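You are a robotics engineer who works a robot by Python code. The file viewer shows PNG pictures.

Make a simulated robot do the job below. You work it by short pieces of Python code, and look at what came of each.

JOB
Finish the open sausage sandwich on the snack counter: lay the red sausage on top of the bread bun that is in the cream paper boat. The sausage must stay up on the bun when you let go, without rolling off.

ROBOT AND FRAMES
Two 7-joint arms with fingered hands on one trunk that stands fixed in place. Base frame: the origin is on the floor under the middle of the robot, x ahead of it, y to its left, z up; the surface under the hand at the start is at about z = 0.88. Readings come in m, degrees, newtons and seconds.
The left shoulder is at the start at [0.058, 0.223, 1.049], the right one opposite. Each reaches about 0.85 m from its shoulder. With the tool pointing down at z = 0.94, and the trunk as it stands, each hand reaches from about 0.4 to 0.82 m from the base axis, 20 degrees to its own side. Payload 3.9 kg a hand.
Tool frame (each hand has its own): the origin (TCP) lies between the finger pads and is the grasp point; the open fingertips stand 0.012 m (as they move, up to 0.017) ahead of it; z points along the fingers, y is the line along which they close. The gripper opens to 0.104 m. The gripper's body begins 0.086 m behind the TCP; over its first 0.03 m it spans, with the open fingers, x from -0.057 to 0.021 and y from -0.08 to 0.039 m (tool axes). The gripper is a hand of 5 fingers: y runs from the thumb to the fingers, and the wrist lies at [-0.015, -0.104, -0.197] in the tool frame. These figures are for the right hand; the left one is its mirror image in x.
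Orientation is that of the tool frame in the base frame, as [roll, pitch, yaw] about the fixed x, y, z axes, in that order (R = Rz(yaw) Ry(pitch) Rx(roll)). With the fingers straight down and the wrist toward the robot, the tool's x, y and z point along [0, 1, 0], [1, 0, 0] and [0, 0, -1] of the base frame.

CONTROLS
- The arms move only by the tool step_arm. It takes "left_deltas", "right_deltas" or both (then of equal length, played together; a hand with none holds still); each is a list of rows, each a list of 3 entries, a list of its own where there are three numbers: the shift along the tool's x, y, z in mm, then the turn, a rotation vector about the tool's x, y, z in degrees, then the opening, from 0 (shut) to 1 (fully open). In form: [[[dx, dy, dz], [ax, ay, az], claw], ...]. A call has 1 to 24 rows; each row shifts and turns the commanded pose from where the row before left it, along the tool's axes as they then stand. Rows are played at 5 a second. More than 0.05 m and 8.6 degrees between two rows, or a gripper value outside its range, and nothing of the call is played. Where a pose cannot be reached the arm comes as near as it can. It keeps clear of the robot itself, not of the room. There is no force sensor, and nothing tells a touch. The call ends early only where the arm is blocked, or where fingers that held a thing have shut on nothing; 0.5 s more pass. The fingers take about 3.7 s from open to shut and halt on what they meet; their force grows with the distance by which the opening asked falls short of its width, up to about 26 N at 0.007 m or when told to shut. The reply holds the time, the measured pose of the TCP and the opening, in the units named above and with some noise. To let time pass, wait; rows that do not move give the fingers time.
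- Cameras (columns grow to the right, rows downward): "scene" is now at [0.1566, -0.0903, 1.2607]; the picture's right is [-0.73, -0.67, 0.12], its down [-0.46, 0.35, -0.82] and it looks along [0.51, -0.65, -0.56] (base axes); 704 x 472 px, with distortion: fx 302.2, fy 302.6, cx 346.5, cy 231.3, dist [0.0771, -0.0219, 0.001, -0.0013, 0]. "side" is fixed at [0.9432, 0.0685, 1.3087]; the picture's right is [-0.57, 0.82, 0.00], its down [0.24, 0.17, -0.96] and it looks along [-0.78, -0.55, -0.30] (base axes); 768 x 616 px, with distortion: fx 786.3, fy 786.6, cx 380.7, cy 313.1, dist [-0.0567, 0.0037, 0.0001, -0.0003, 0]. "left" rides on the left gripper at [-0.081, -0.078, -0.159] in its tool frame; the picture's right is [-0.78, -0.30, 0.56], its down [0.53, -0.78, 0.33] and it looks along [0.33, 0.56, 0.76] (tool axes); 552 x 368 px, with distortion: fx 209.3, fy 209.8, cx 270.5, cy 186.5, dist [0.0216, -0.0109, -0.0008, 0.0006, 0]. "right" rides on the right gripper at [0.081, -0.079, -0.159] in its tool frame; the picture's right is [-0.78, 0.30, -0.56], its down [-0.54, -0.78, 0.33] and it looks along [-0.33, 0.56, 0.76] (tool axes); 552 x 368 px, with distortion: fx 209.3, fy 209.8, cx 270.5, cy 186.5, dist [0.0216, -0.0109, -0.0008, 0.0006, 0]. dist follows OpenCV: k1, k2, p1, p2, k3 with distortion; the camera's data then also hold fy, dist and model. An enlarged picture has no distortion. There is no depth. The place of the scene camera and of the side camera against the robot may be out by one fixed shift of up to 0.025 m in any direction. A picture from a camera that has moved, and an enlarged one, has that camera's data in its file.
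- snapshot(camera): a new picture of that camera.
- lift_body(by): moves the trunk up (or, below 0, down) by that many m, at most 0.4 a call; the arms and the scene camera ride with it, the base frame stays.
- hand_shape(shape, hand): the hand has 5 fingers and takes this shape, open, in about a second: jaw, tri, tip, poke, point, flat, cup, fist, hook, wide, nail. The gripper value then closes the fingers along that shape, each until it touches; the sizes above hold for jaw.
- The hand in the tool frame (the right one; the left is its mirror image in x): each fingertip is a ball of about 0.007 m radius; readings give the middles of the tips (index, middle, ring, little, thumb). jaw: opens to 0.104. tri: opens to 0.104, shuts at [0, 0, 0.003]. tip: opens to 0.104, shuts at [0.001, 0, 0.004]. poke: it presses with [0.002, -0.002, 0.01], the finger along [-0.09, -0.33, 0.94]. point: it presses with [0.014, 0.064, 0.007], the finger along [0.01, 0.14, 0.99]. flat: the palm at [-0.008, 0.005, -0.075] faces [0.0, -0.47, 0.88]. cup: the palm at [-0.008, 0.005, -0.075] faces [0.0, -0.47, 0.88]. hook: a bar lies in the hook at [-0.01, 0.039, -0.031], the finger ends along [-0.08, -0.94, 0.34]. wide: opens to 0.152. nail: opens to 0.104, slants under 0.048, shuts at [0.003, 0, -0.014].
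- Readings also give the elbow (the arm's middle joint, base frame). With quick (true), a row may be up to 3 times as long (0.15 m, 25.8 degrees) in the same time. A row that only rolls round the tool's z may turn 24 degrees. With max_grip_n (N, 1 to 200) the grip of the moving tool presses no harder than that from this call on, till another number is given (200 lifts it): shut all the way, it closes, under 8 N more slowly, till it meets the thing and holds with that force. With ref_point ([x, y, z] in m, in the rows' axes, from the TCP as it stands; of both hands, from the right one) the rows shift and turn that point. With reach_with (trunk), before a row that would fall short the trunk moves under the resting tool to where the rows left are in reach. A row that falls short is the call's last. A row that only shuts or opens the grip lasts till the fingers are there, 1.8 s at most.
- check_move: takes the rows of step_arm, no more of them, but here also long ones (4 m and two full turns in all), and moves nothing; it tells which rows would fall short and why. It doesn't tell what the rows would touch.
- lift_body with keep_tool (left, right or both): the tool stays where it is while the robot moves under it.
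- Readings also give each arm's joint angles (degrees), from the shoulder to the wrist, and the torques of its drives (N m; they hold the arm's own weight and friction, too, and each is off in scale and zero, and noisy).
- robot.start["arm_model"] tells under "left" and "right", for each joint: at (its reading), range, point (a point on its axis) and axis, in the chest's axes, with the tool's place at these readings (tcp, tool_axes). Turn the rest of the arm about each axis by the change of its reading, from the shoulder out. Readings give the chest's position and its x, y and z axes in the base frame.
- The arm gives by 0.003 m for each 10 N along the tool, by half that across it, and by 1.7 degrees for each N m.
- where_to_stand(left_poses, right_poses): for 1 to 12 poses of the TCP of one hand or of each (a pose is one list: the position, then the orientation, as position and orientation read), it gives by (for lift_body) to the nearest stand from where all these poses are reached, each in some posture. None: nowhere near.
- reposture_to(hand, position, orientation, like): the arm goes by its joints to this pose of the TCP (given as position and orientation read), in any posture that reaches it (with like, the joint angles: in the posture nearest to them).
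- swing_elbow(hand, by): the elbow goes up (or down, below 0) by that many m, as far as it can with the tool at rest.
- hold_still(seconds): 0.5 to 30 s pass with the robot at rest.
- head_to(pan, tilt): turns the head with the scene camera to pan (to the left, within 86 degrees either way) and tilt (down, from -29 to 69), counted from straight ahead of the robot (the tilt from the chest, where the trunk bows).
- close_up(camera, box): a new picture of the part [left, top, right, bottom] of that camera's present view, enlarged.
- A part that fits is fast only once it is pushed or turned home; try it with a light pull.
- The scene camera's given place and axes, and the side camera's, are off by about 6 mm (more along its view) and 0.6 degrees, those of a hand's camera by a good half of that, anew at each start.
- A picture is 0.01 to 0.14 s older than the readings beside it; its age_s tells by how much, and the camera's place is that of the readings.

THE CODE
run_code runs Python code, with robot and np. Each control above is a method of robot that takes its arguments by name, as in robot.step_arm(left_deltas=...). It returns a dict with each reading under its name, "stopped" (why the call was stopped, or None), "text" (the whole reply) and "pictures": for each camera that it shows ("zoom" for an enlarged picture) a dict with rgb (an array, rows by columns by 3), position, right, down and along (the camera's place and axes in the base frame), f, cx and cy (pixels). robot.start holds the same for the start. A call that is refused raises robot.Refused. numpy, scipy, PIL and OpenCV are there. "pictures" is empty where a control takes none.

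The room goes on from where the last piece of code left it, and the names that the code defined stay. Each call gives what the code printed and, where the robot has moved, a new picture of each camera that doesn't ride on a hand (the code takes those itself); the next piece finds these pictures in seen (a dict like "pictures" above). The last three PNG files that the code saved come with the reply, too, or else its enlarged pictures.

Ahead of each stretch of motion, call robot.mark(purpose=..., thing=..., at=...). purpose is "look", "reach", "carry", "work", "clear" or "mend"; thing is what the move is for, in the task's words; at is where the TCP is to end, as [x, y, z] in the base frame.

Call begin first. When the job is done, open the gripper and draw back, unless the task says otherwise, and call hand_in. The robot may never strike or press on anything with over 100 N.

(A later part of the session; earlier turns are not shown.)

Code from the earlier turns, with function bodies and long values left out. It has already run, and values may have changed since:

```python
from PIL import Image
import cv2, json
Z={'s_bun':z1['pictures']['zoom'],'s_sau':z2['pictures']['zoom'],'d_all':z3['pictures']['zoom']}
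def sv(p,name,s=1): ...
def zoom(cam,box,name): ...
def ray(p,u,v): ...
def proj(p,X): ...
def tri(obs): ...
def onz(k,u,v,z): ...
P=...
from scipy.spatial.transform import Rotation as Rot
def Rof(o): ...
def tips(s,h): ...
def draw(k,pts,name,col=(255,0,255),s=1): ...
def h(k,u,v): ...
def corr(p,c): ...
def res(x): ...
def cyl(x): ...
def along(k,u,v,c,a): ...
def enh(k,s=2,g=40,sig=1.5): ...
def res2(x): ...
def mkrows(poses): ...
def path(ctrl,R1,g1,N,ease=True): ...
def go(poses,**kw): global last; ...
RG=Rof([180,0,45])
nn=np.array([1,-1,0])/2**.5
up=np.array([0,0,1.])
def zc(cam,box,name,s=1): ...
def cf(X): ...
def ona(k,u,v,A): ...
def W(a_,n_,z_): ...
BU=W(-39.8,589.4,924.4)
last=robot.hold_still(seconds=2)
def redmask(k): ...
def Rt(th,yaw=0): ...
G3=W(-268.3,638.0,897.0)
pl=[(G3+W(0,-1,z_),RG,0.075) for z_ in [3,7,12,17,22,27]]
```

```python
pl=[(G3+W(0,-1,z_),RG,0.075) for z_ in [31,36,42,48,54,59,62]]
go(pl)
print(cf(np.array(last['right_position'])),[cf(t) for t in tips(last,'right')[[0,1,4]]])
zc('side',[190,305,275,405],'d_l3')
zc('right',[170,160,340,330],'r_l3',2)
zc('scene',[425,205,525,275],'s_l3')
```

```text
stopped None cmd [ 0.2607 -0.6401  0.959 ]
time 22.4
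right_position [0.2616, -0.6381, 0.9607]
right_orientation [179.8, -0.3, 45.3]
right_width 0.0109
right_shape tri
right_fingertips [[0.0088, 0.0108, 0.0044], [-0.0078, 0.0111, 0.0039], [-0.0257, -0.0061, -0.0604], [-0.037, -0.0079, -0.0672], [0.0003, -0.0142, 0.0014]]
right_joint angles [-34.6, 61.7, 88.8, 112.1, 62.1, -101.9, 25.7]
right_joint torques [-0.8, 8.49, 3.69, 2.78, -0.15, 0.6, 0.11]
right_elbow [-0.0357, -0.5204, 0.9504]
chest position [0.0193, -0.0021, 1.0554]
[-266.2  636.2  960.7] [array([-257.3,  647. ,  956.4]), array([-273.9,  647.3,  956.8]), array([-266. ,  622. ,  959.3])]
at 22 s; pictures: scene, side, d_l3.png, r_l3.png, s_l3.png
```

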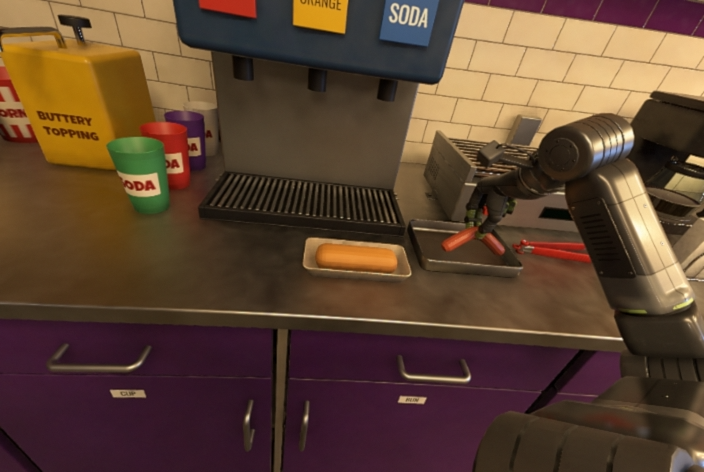

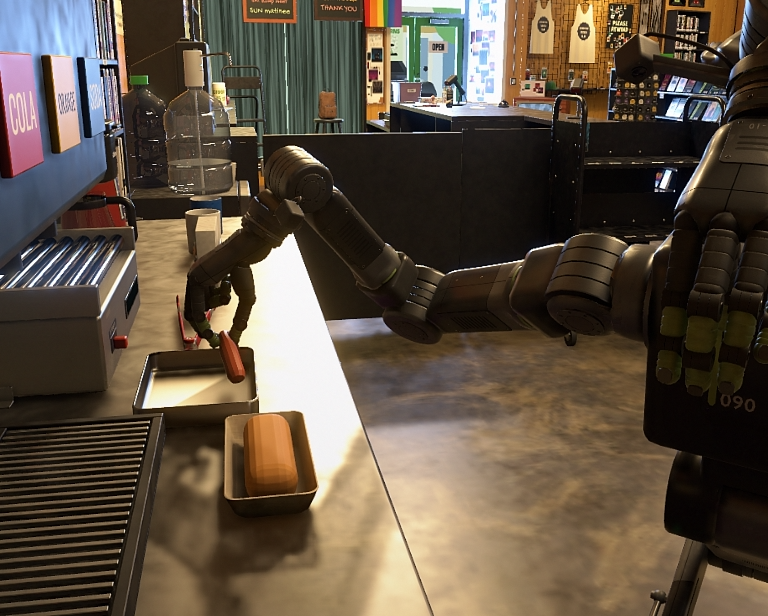

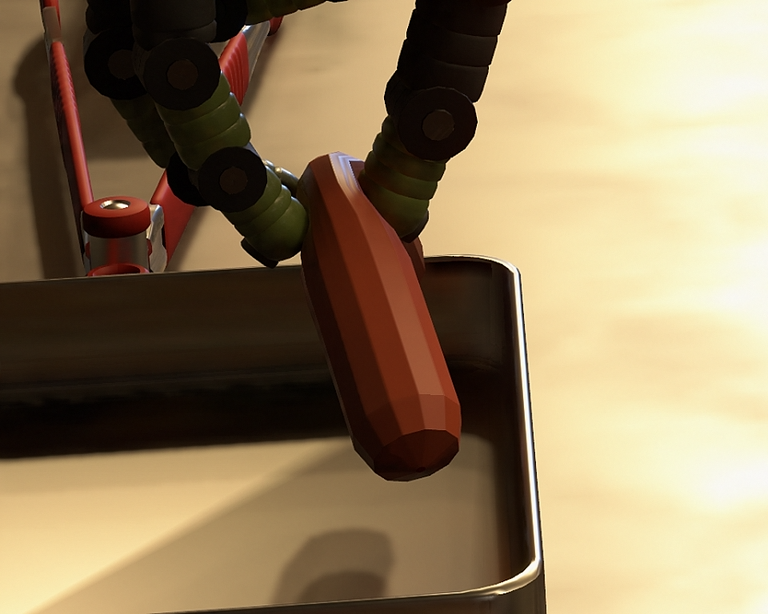

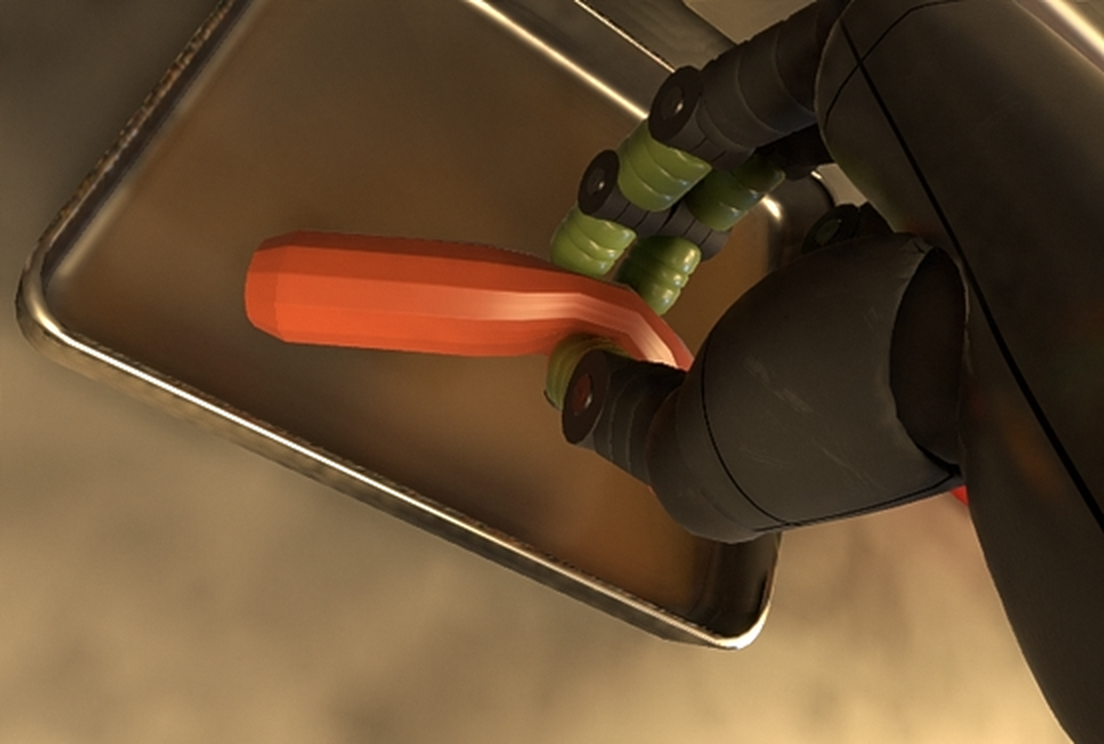

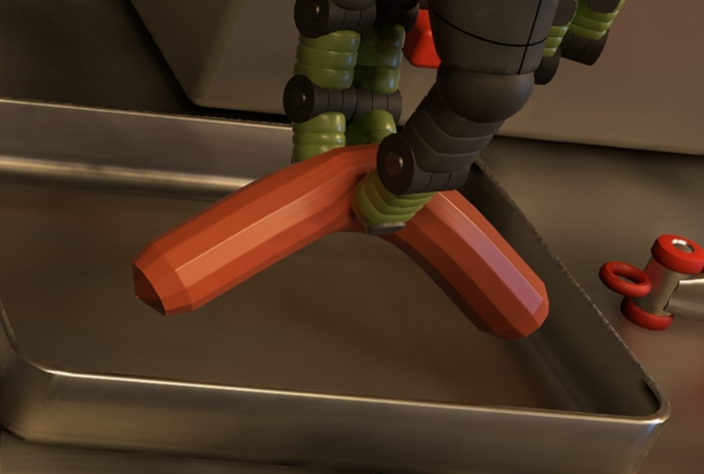

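```python
tcp=cf(np.array(last['right_position']))
t=tri([('s_l3',176,280),('d_l3',405,430),h('r_l3',295,287)]);print('near ring',cf(t[0])-tcp,t[1])
t=tri([('s_l3',137,297),('d_l3',420,468)]);print('near tip',cf(t[0])-tcp,t[1])
def onn(k,u,v,N):
    o,d=ray(Z[k],u,v);return o+d*(N-o@nn)/(d@nn)
for N in (0.620,0.624,0.628,0.632):
    X=onn('s_l3',509,303,N);print(cf(X)-tcp,proj(Z['d_l3'],X),proj(Z['d_l3'],X-nn*0.011))
print('mid',cf(ona('d_l3',332,210,tcp[0]/1000))-tcp,cf(ona('d_l3',332,153,tcp[0]/1000-0.008))-tcp)
```

```text
near ring [ 51.  -14.9 -32.7] [1.4, 0.3, 1.2]
near tip [ 60.1 -17.3 -37.9] [0.3, 0.3]
[-49.3 -16.2 -29.6] [[409.3719 249.82  ]] [[459.5448 246.7479]]
[-52.4 -12.2 -32.4] [[391.7748 258.0287]] [[441.8356 254.9511]]
[-55.5  -8.2 -35.2] [[374.2778 266.1907]] [[424.2268 263.1077]]
[-58.6  -4.2 -37.9] [[356.8801 274.3065]] [[406.7177 271.2181]]
mid [ 0.  -1.4 -2.3] [-8.  -1.9  7.6]
at 22 s; pictures: none, as the robot has not moved
```

```python
RP=Rt(0,-3.6)
H2=W(-38,599,979)
robot.mark(purpose='carry',thing='red sausage',at=W(-38,594,940).round(4).tolist())
pl=path([W(-262,636,1005),W(-70,600,995),H2],RP,0.075,17)
print(robot.check_move(right_deltas=mkrows(pl))['text'])
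go(pl)
print(cf(np.array(last['right_position'])),[cf(t) for t in tips(last,'right')[[0,1,4]]])
zc('side',[205,350,325,510],'d_p1')
zc('right',[170,160,340,330],'r_p1',2)
zc('scene',[295,195,425,290],'s_p1')
```

```text
every row is in reach
right fingertips at the last pose, as now bent (base frame): [[0.41, -0.452, 0.976], [0.398, -0.463, 0.976], [0.374, -0.461, 1.041], [0.364, -0.469, 1.047], [0.388, -0.44, 0.978]]
stopped None cmd [ 0.3967 -0.4504  0.979 ]
time 26.5
right_position [0.3965, -0.4489, 0.9795]
right_orientation [-179.9, -0.5, 41.3]
right_width 0.0109
right_shape tri
right_fingertips [[0.0088, 0.0108, 0.0044], [-0.0078, 0.0111, 0.0039], [-0.0257, -0.0061, -0.0604], [-0.037, -0.0079, -0.0672], [0.0003, -0.0142, 0.0014]]
right_joint angles [-37.8, 92.8, 73.9, 125.2, 69.0, -105.4, 77.3]
right_joint torques [3.38, 5.94, 4.28, -0.64, -0.51, 0.22, 0.04]
right_elbow [0.087, -0.5498, 1.0686]
chest position [0.0195, -0.0028, 1.0564]
[-37.1 597.8 979.5] [array([-28.9, 609.1, 975.2]), array([-45.5, 608.4, 975.5]), array([-35.8, 583.6, 978.1])]
at 27 s; pictures: scene, side, d_p1.png, r_p1.png, s_p1.png
```

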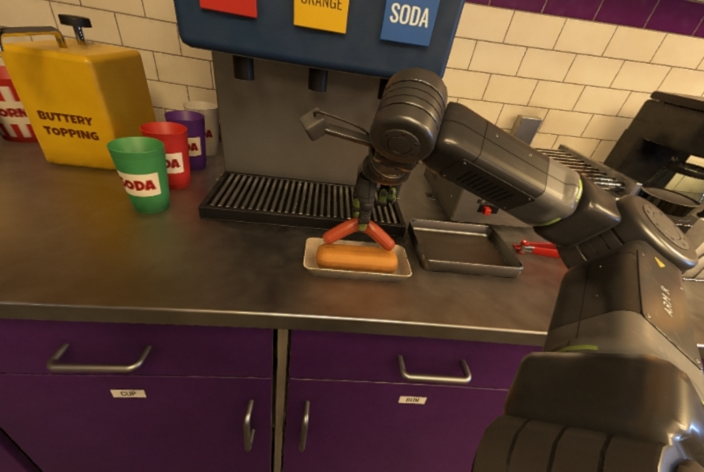

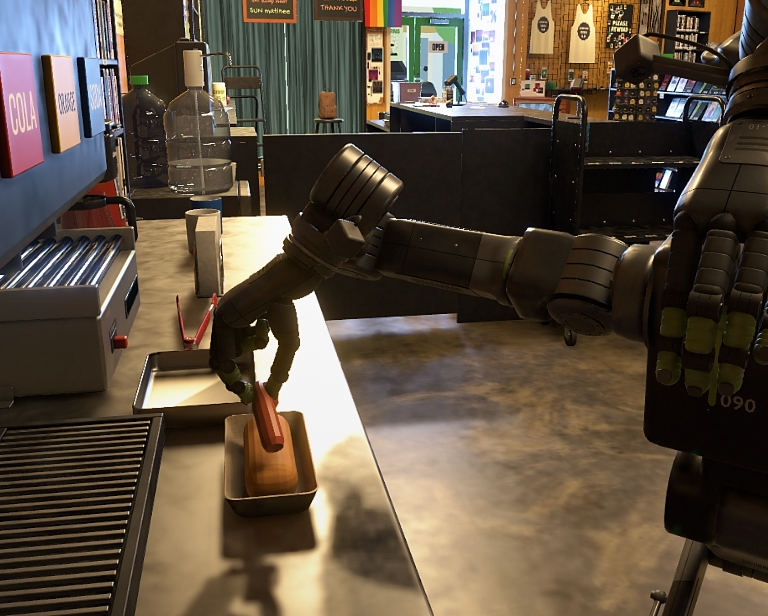

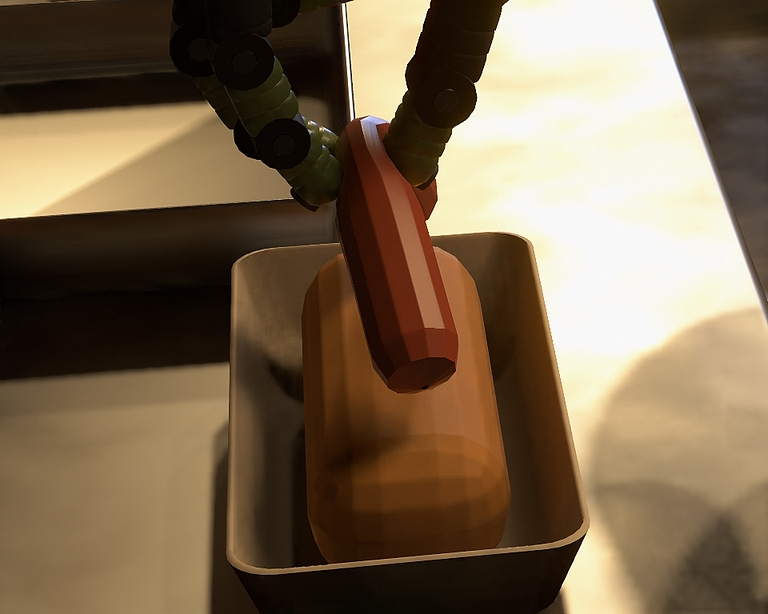

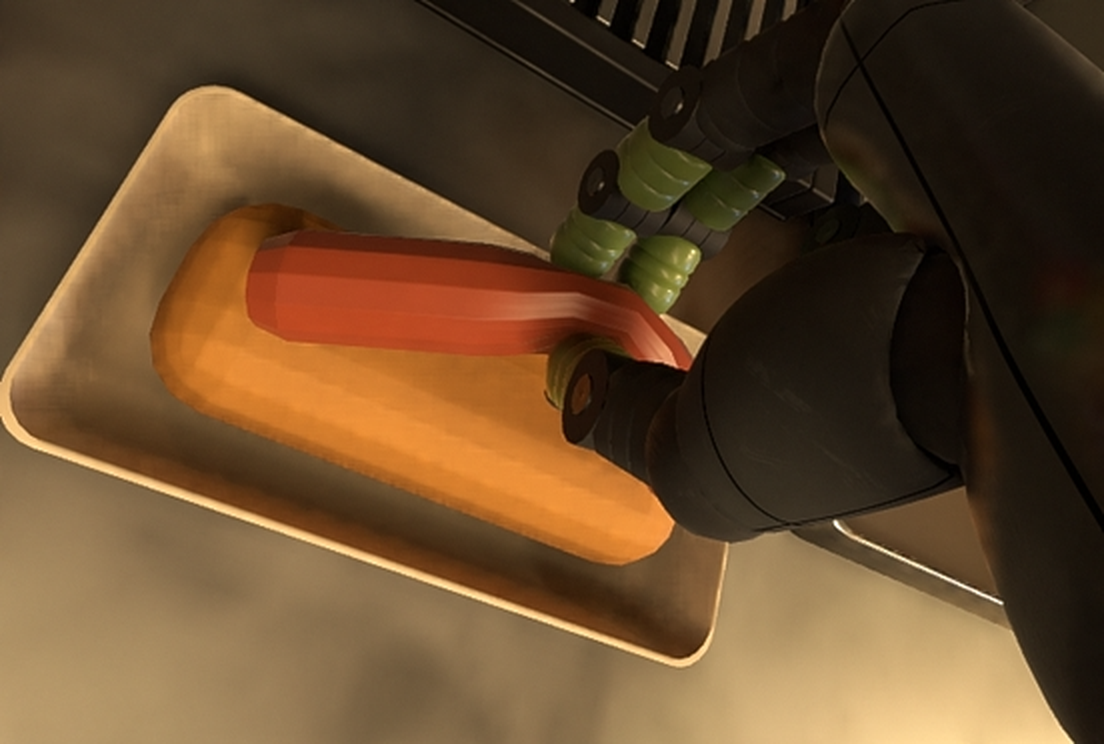

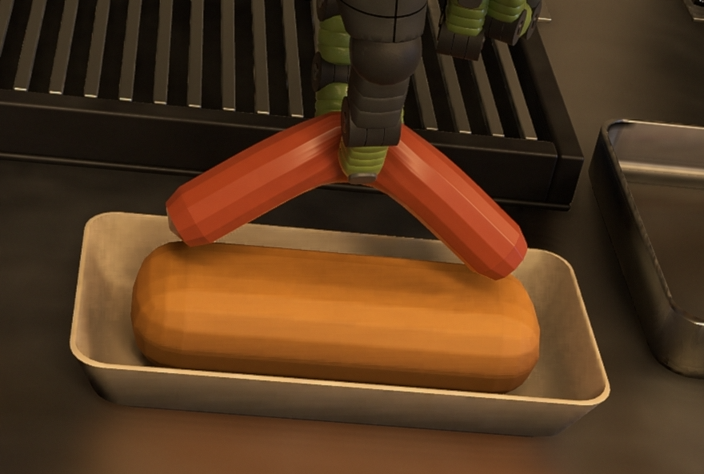

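```python
bu=cf(BU)
t=tri([('s_p1',196,213),('d_p1',412,358),h('r_p1',295,287)]);print('near ring',cf(t[0])-bu,t[1])
for N in (0.582,0.585,0.588,0.591):
    X=onn('s_p1',495,247,N);print(cf(X)-bu,proj(Z['d_p1'],X),proj(Z['d_p1'],X-nn*0.011))
print('mid',cf(ona('d_p1',365,160,-0.037))-bu)
FL=np.array([tri(P[n])[0] for n in ['fLF','fLN','fRF','fRN','b_LF','b_LN','b_RN','b_RF']])
draw('d_p1',FL,'a');draw('s_p1',FL,'b');draw('r_p1',FL,'c',s=2)
```

```text
near ring [56.  -2.3 22. ] [0.9, 0.5, 0.7]
[-49.3  -7.4  23.5] [[412.4689 184.3264]] [[451.0927 181.5086]]
[-50.2  -4.4  21.4] [[402.0926 190.7259]] [[440.6938 187.8974]]
[-51.1  -1.4  19.2] [[391.7407 197.1103]] [[430.3193 194.2714]]
[-52.    1.6  17.1] [[381.4129 203.4799]] [[419.9688 200.6305]]
mid [ 2.8  6.4 54. ]
at 27 s; pictures: a.png, b.png, c.png
```

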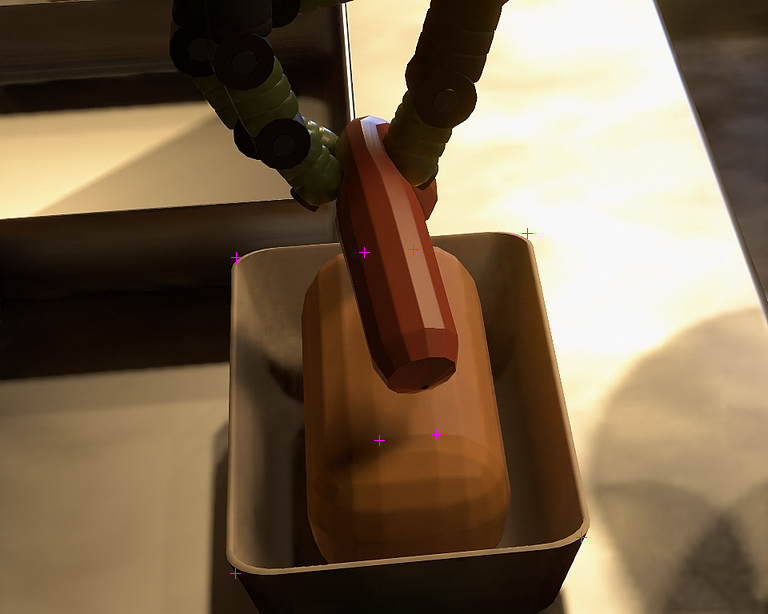

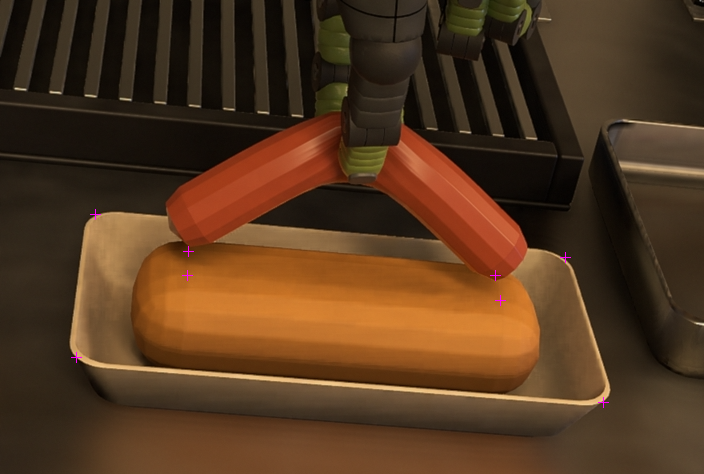

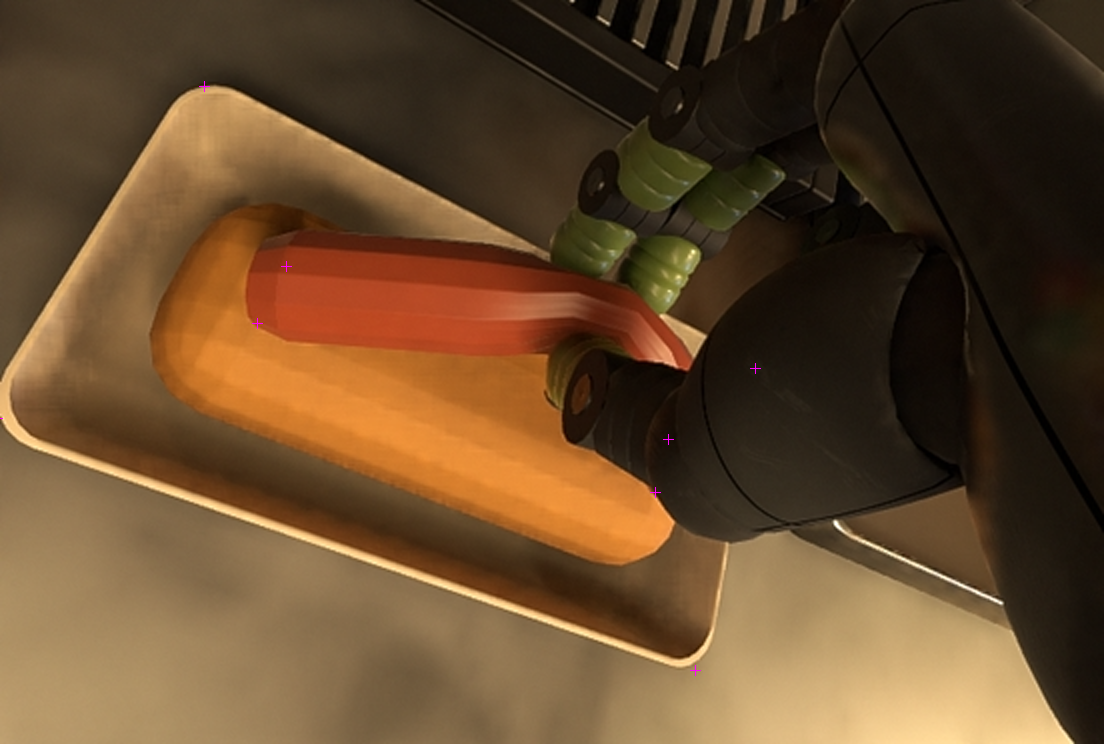

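```python
pl=[(W(a_,n_,z_),RP,0.075) for a_,n_,z_ in [(-39.5,600.3,976),(-40.5,601.3,972),(-40.5,601.3,968),(-40.5,601.3,964),(-40.5,601,960),(-40.5,600.5,956),(-40.5,600,952)]]
go(pl)
print(cf(np.array(last['right_position']))-bu,[cf(t)-bu for t in tips(last,'right')[[0,1,4]]])
zc('side',[215,375,325,505],'d_p2')
zc('right',[170,160,340,330],'r_p2',2)
zc('scene',[295,195,425,290],'s_p2')
```

```text
stopped None cmd [ 0.3956 -0.4529  0.952 ]
time 28.2
right_position [0.3962, -0.4519, 0.9541]
right_orientation [-180.0, -0.3, 41.5]
right_width 0.0109
right_shape tri
right_fingertips [[0.0088, 0.0108, 0.0044], [-0.0078, 0.0111, 0.0039], [-0.0257, -0.0061, -0.0604], [-0.037, -0.0079, -0.0672], [0.0003, -0.0142, 0.0014]]
right_joint angles [-39.5, 90.7, 71.0, 126.9, 66.0, -102.2, 78.3]
right_joint torques [2.39, 5.89, 4.13, 0.24, -0.52, 0.22, 0.13]
right_elbow [0.0839, -0.5513, 1.0606]
chest position [0.0195, -0.0027, 1.0564]
[ 0.4 10.3 29.7] [array([ 8.6, 21.6, 25.3]), array([-8. , 20.9, 25.8]), array([ 1.6, -3.9, 28.3])]
at 28 s; pictures: scene, side, d_p2.png, r_p2.png, s_p2.png
```

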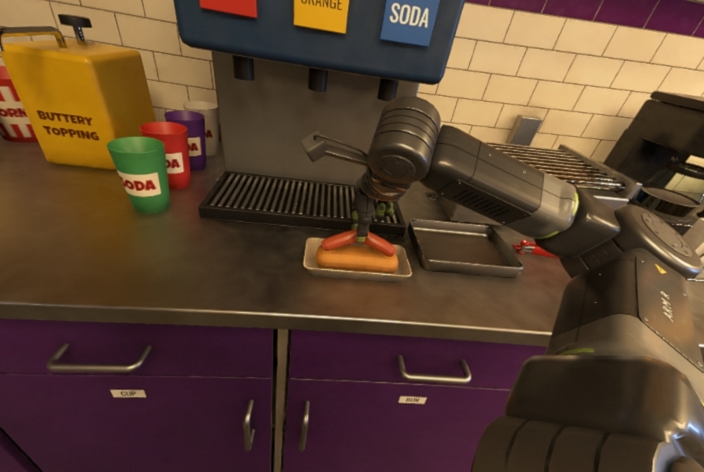

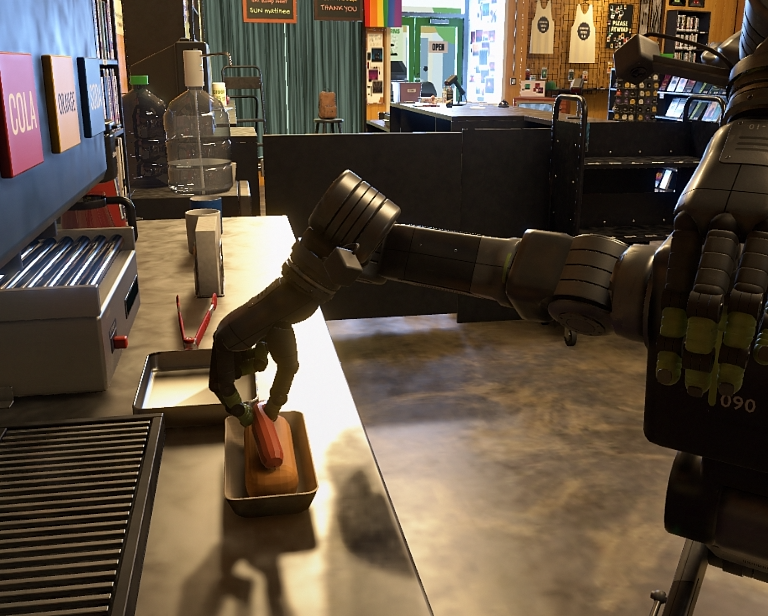

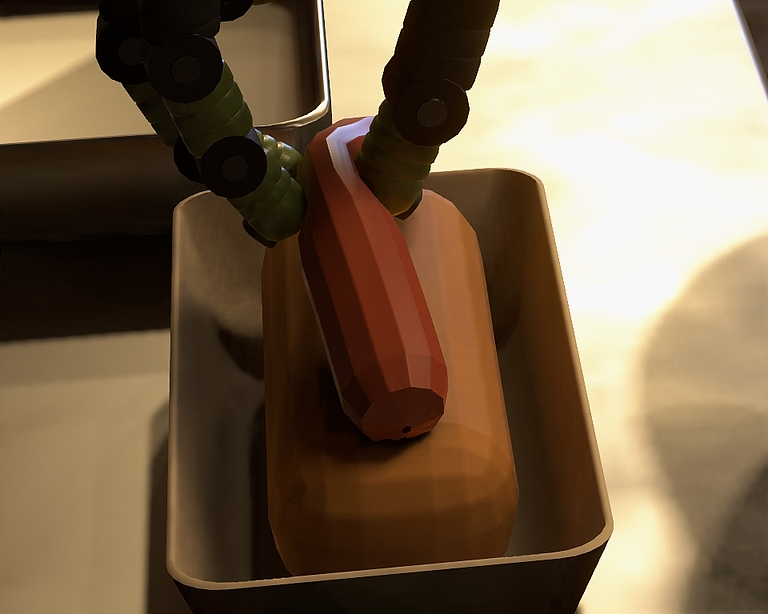

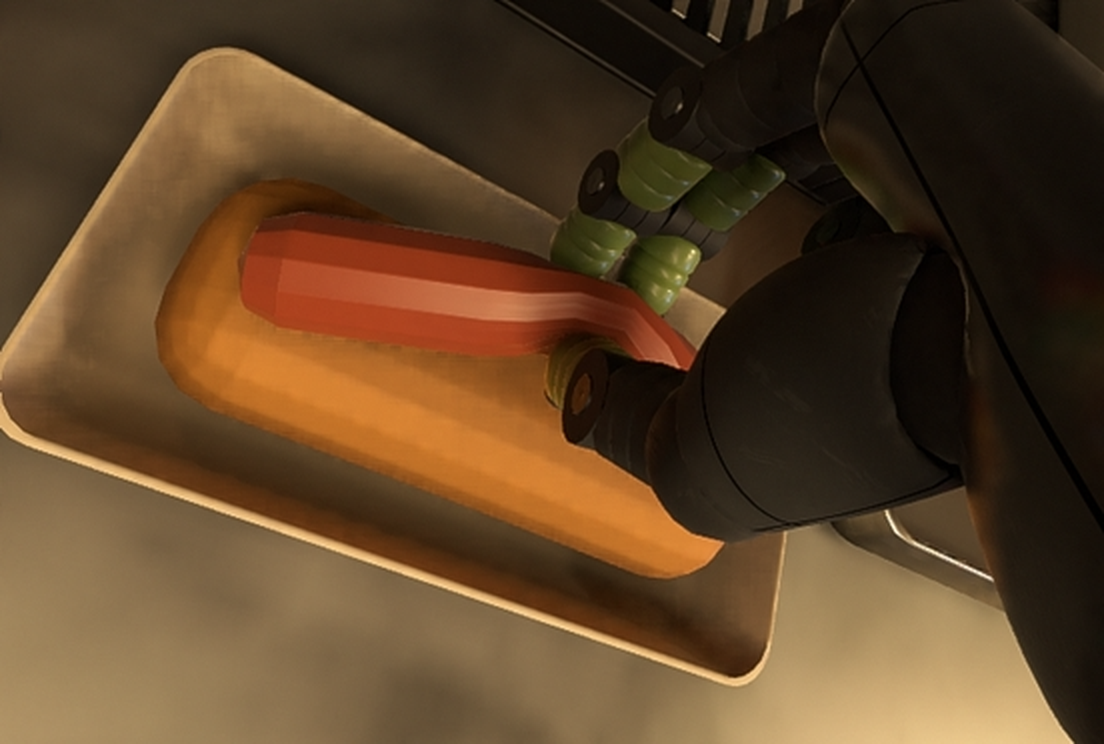

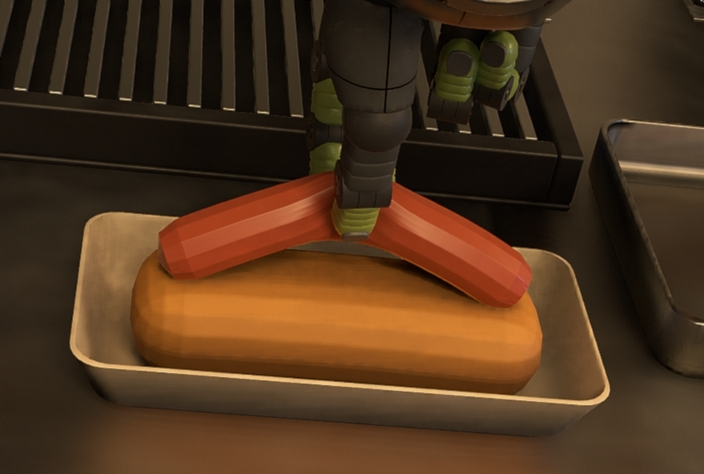

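```python
pl=[(W(a_,n_,z_),RP,0.075) for a_,n_,z_ in [(-40.5,599,949),(-40.5,598,946),(-40.5,597,943),(-40.5,596,940.5),(-40.5,595.3,938.5),(-40.5,595,937.3)]]
go(pl)
print(cf(np.array(last['right_position']))-bu,[cf(t)-bu for t in tips(last,'right')[[0,1,4]]])
zc('side',[215,375,325,505],'d_p3')
zc('right',[170,160,340,330],'r_p3',2)
zc('scene',[295,195,425,290],'s_p3')
```

```text
stopped None cmd [ 0.3921 -0.4494  0.9373]
time 29.6
right_position [0.3931, -0.4479, 0.9392]
right_orientation [-179.8, -0.3, 41.5]
right_width 0.0109
right_shape tri
right_fingertips [[0.0088, 0.0108, 0.0044], [-0.0078, 0.0111, 0.0039], [-0.0257, -0.0061, -0.0604], [-0.037, -0.0079, -0.0672], [0.0003, -0.0142, 0.0014]]
right_joint angles [-40.4, 89.6, 69.5, 128.8, 64.4, -101.0, 79.9]
right_joint torques [2.49, 5.75, 3.71, 0.34, -0.43, 0.24, 0.11]
right_elbow [0.0766, -0.5537, 1.0515]
chest position [0.0194, -0.0027, 1.0564]
[ 1.1  5.3 14.8] [array([ 9.2, 16.6, 10.4]), array([-7.4, 15.9, 10.8]), array([ 2.2, -8.9, 13.5])]
at 30 s; pictures: scene, side, d_p3.png, r_p3.png, s_p3.png
```

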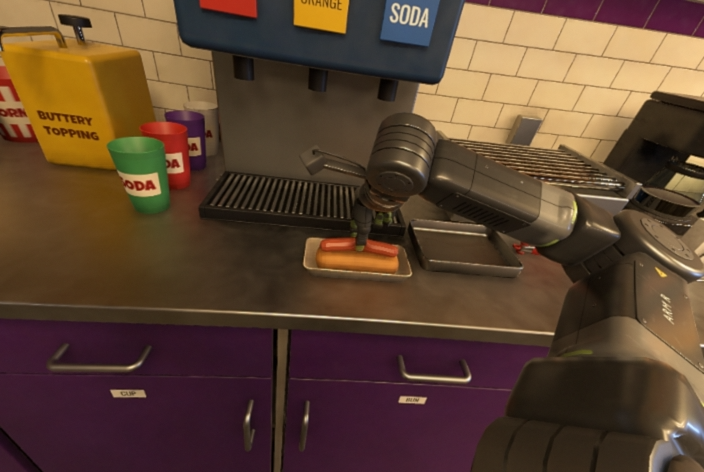

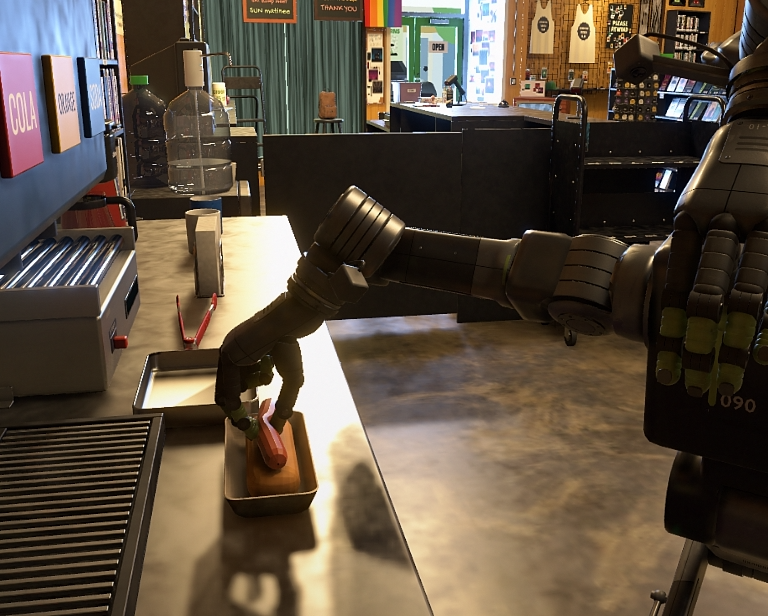

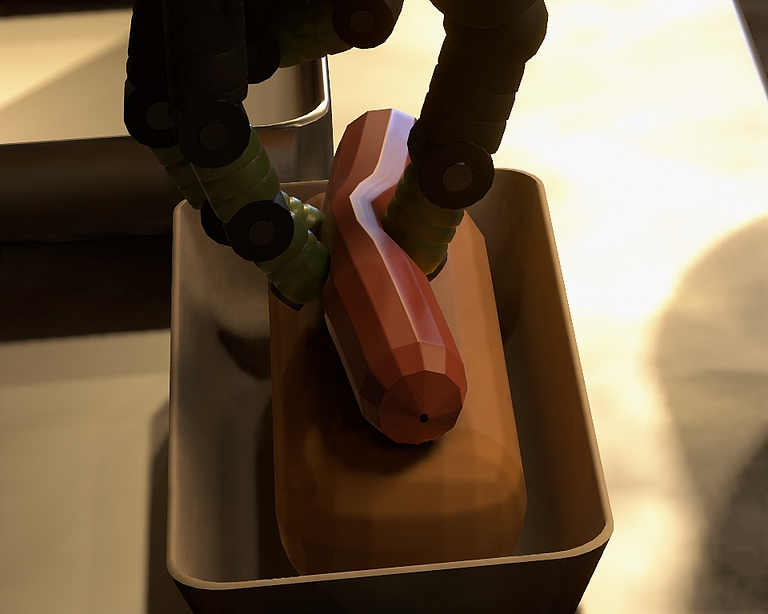

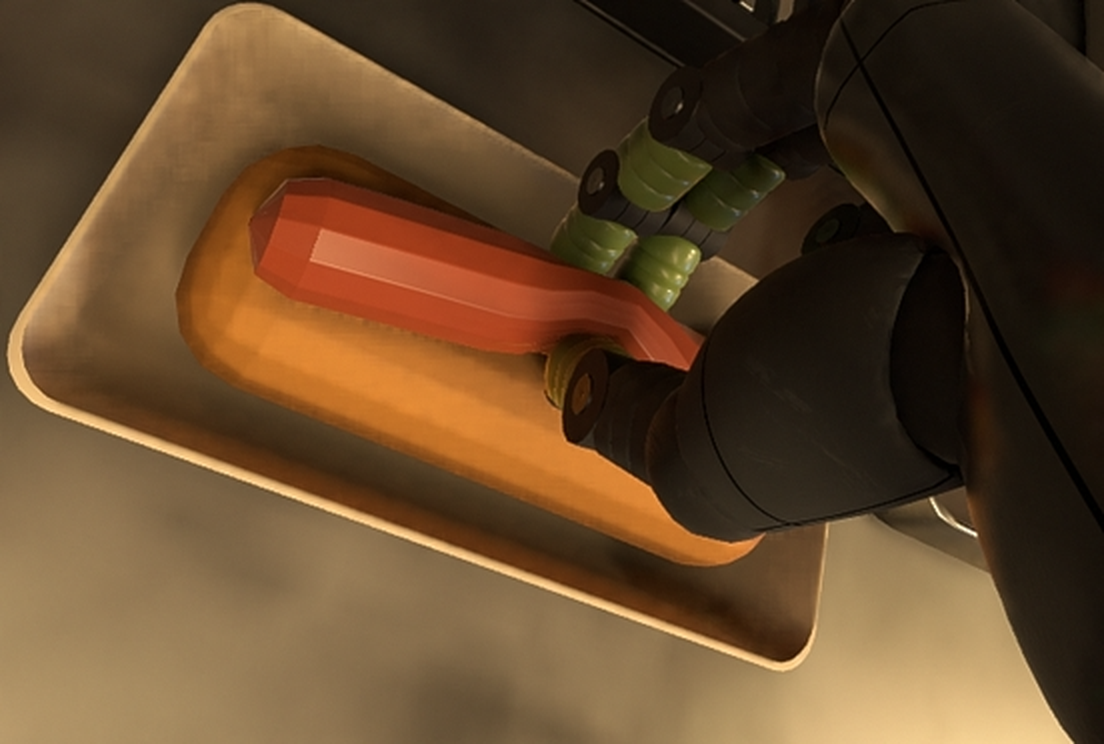

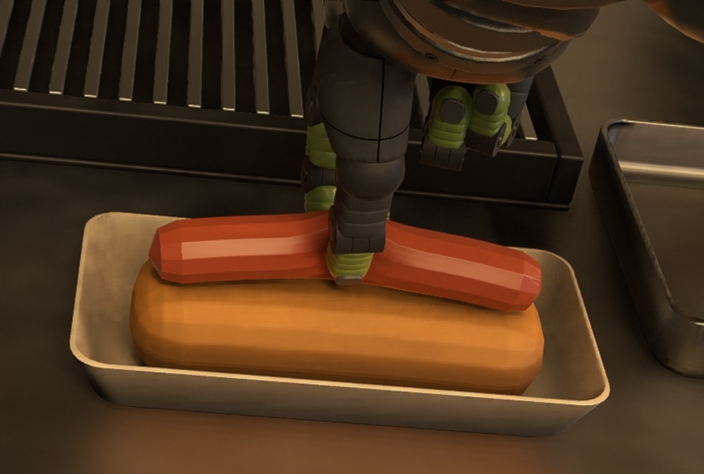

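```python
Q=W(-40.5,595.3,936)
robot.mark(purpose='clear',thing='red sausage',at=W(-40.5,565,1060).round(4).tolist())
go([(Q,RP,0.075),(Q,RP,0.115),(Q,RP,0.15),(Q,RP,0.185),(Q,RP,0.22),(Q,RP,0.26),(Q,RP,0.31)])
print(cf(np.array(last['right_position']))-bu,[cf(t)-bu for t in tips(last,'right')[[0,1,4]]])
zc('side',[215,375,325,505],'d_p4')
zc('right',[170,160,340,330],'r_p4',2)
zc('scene',[295,195,425,290],'s_p4')
```

```text
stopped None cmd [ 0.3923 -0.4496  0.936 ]
time 32.2
right_position [0.3936, -0.4485, 0.9382]
right_orientation [-179.8, -0.3, 41.5]
right_width 0.0308
right_shape tri
right_fingertips [[0.0081, 0.023, 0.0033], [-0.0084, 0.0233, 0.0042], [-0.0252, -0.0075, -0.0568], [-0.0374, -0.0085, -0.0624], [-0.0001, -0.0242, 0.0035]]
right_joint angles [-40.5, 89.5, 69.3, 128.8, 64.2, -100.8, 79.9]
right_joint torques [2.94, 6.14, 3.89, 0.0, -0.44, 0.2, 0.1]
right_elbow [0.0726, -0.5516, 1.055]
chest position [0.0194, -0.0027, 1.0564]
[ 1.   6.1 13.8] [array([ 7.7, 29.5, 10.5]), array([-8.8, 28.8,  9.5]), array([  2.4, -18.1,  10.4])]
at 32 s; pictures: scene, side, d_p4.png, r_p4.png, s_p4.png
```

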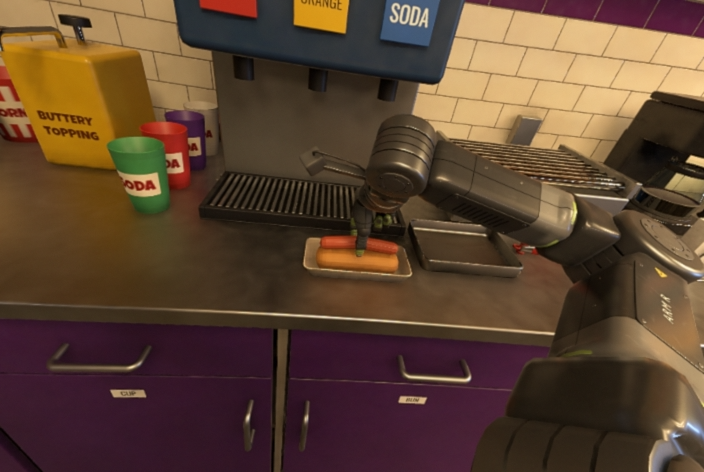

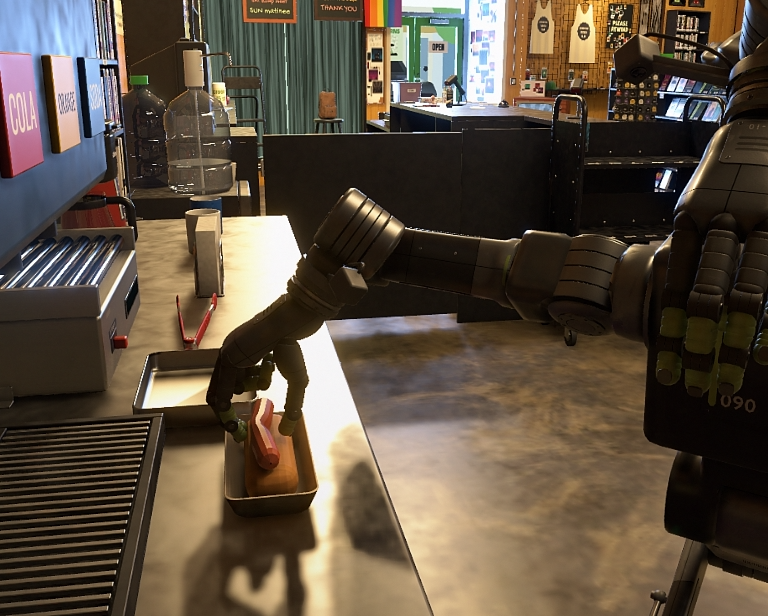

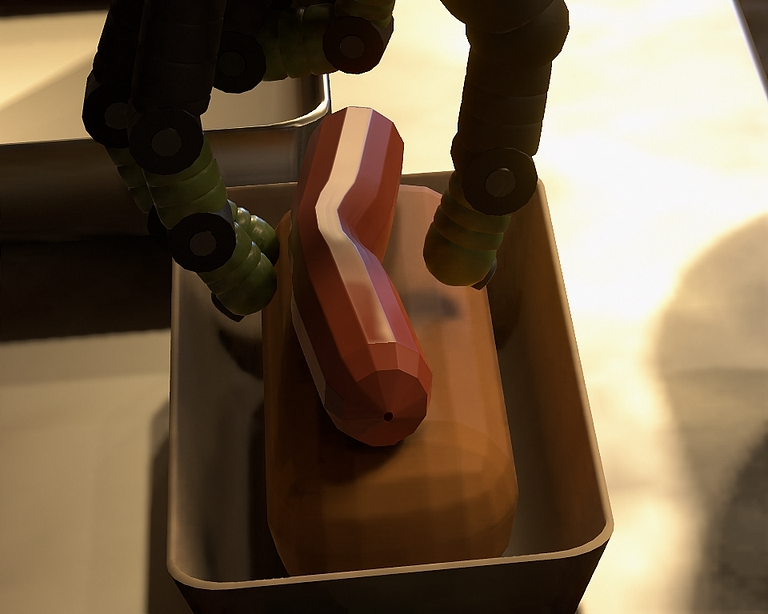

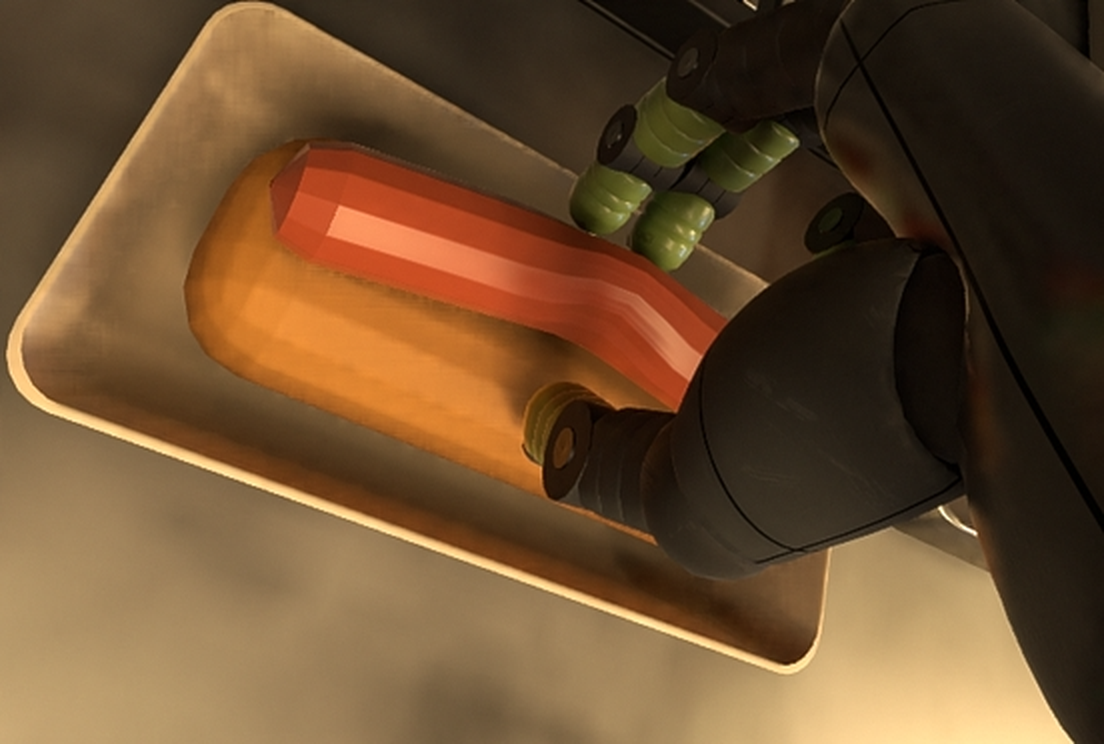

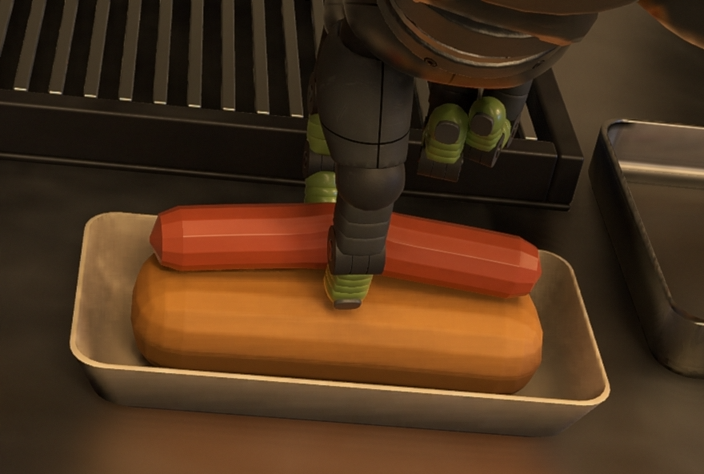

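```python
zc('side',[215,375,325,505],'d_p5')
last=robot.hold_still(seconds=1.5)
zc('side',[215,375,325,505],'d_p6');zc('right',[170,160,340,330],'r_p6',2)
Image.fromarray(np.hstack([Z[k]['rgb'][60:600,180:560] for k in ['d_p4','d_p5','d_p6']])).save('cmp.png')
tpl=Z['d_p4']['rgb'][330:440,330:430]
for k in ['d_p5','d_p6']: print(cv2.minMaxLoc(cv2.matchTemplate(Z[k]['rgb'],tpl,cv2.TM_CCOEFF_NORMED))[1::2])
print('near',cf(tri([('d_p4',378,393),h('r_p4',333,205)])[0])-bu)
print('mid',cf(ona('d_p4',337,255,-0.039))-bu,'far',cf(ona('d_p4',357,148,-0.099))-bu)
```

```text
(0.9992654323577881, (330, 330))
(0.9238491058349609, (319, 331))
near [58.3  2.3  7.2]
mid [ 0.8  8.3 11.5] far [-59.2   1.7  10. ]
at 34 s; pictures: scene, side, d_p6.png, r_p6.png, cmp.png
```

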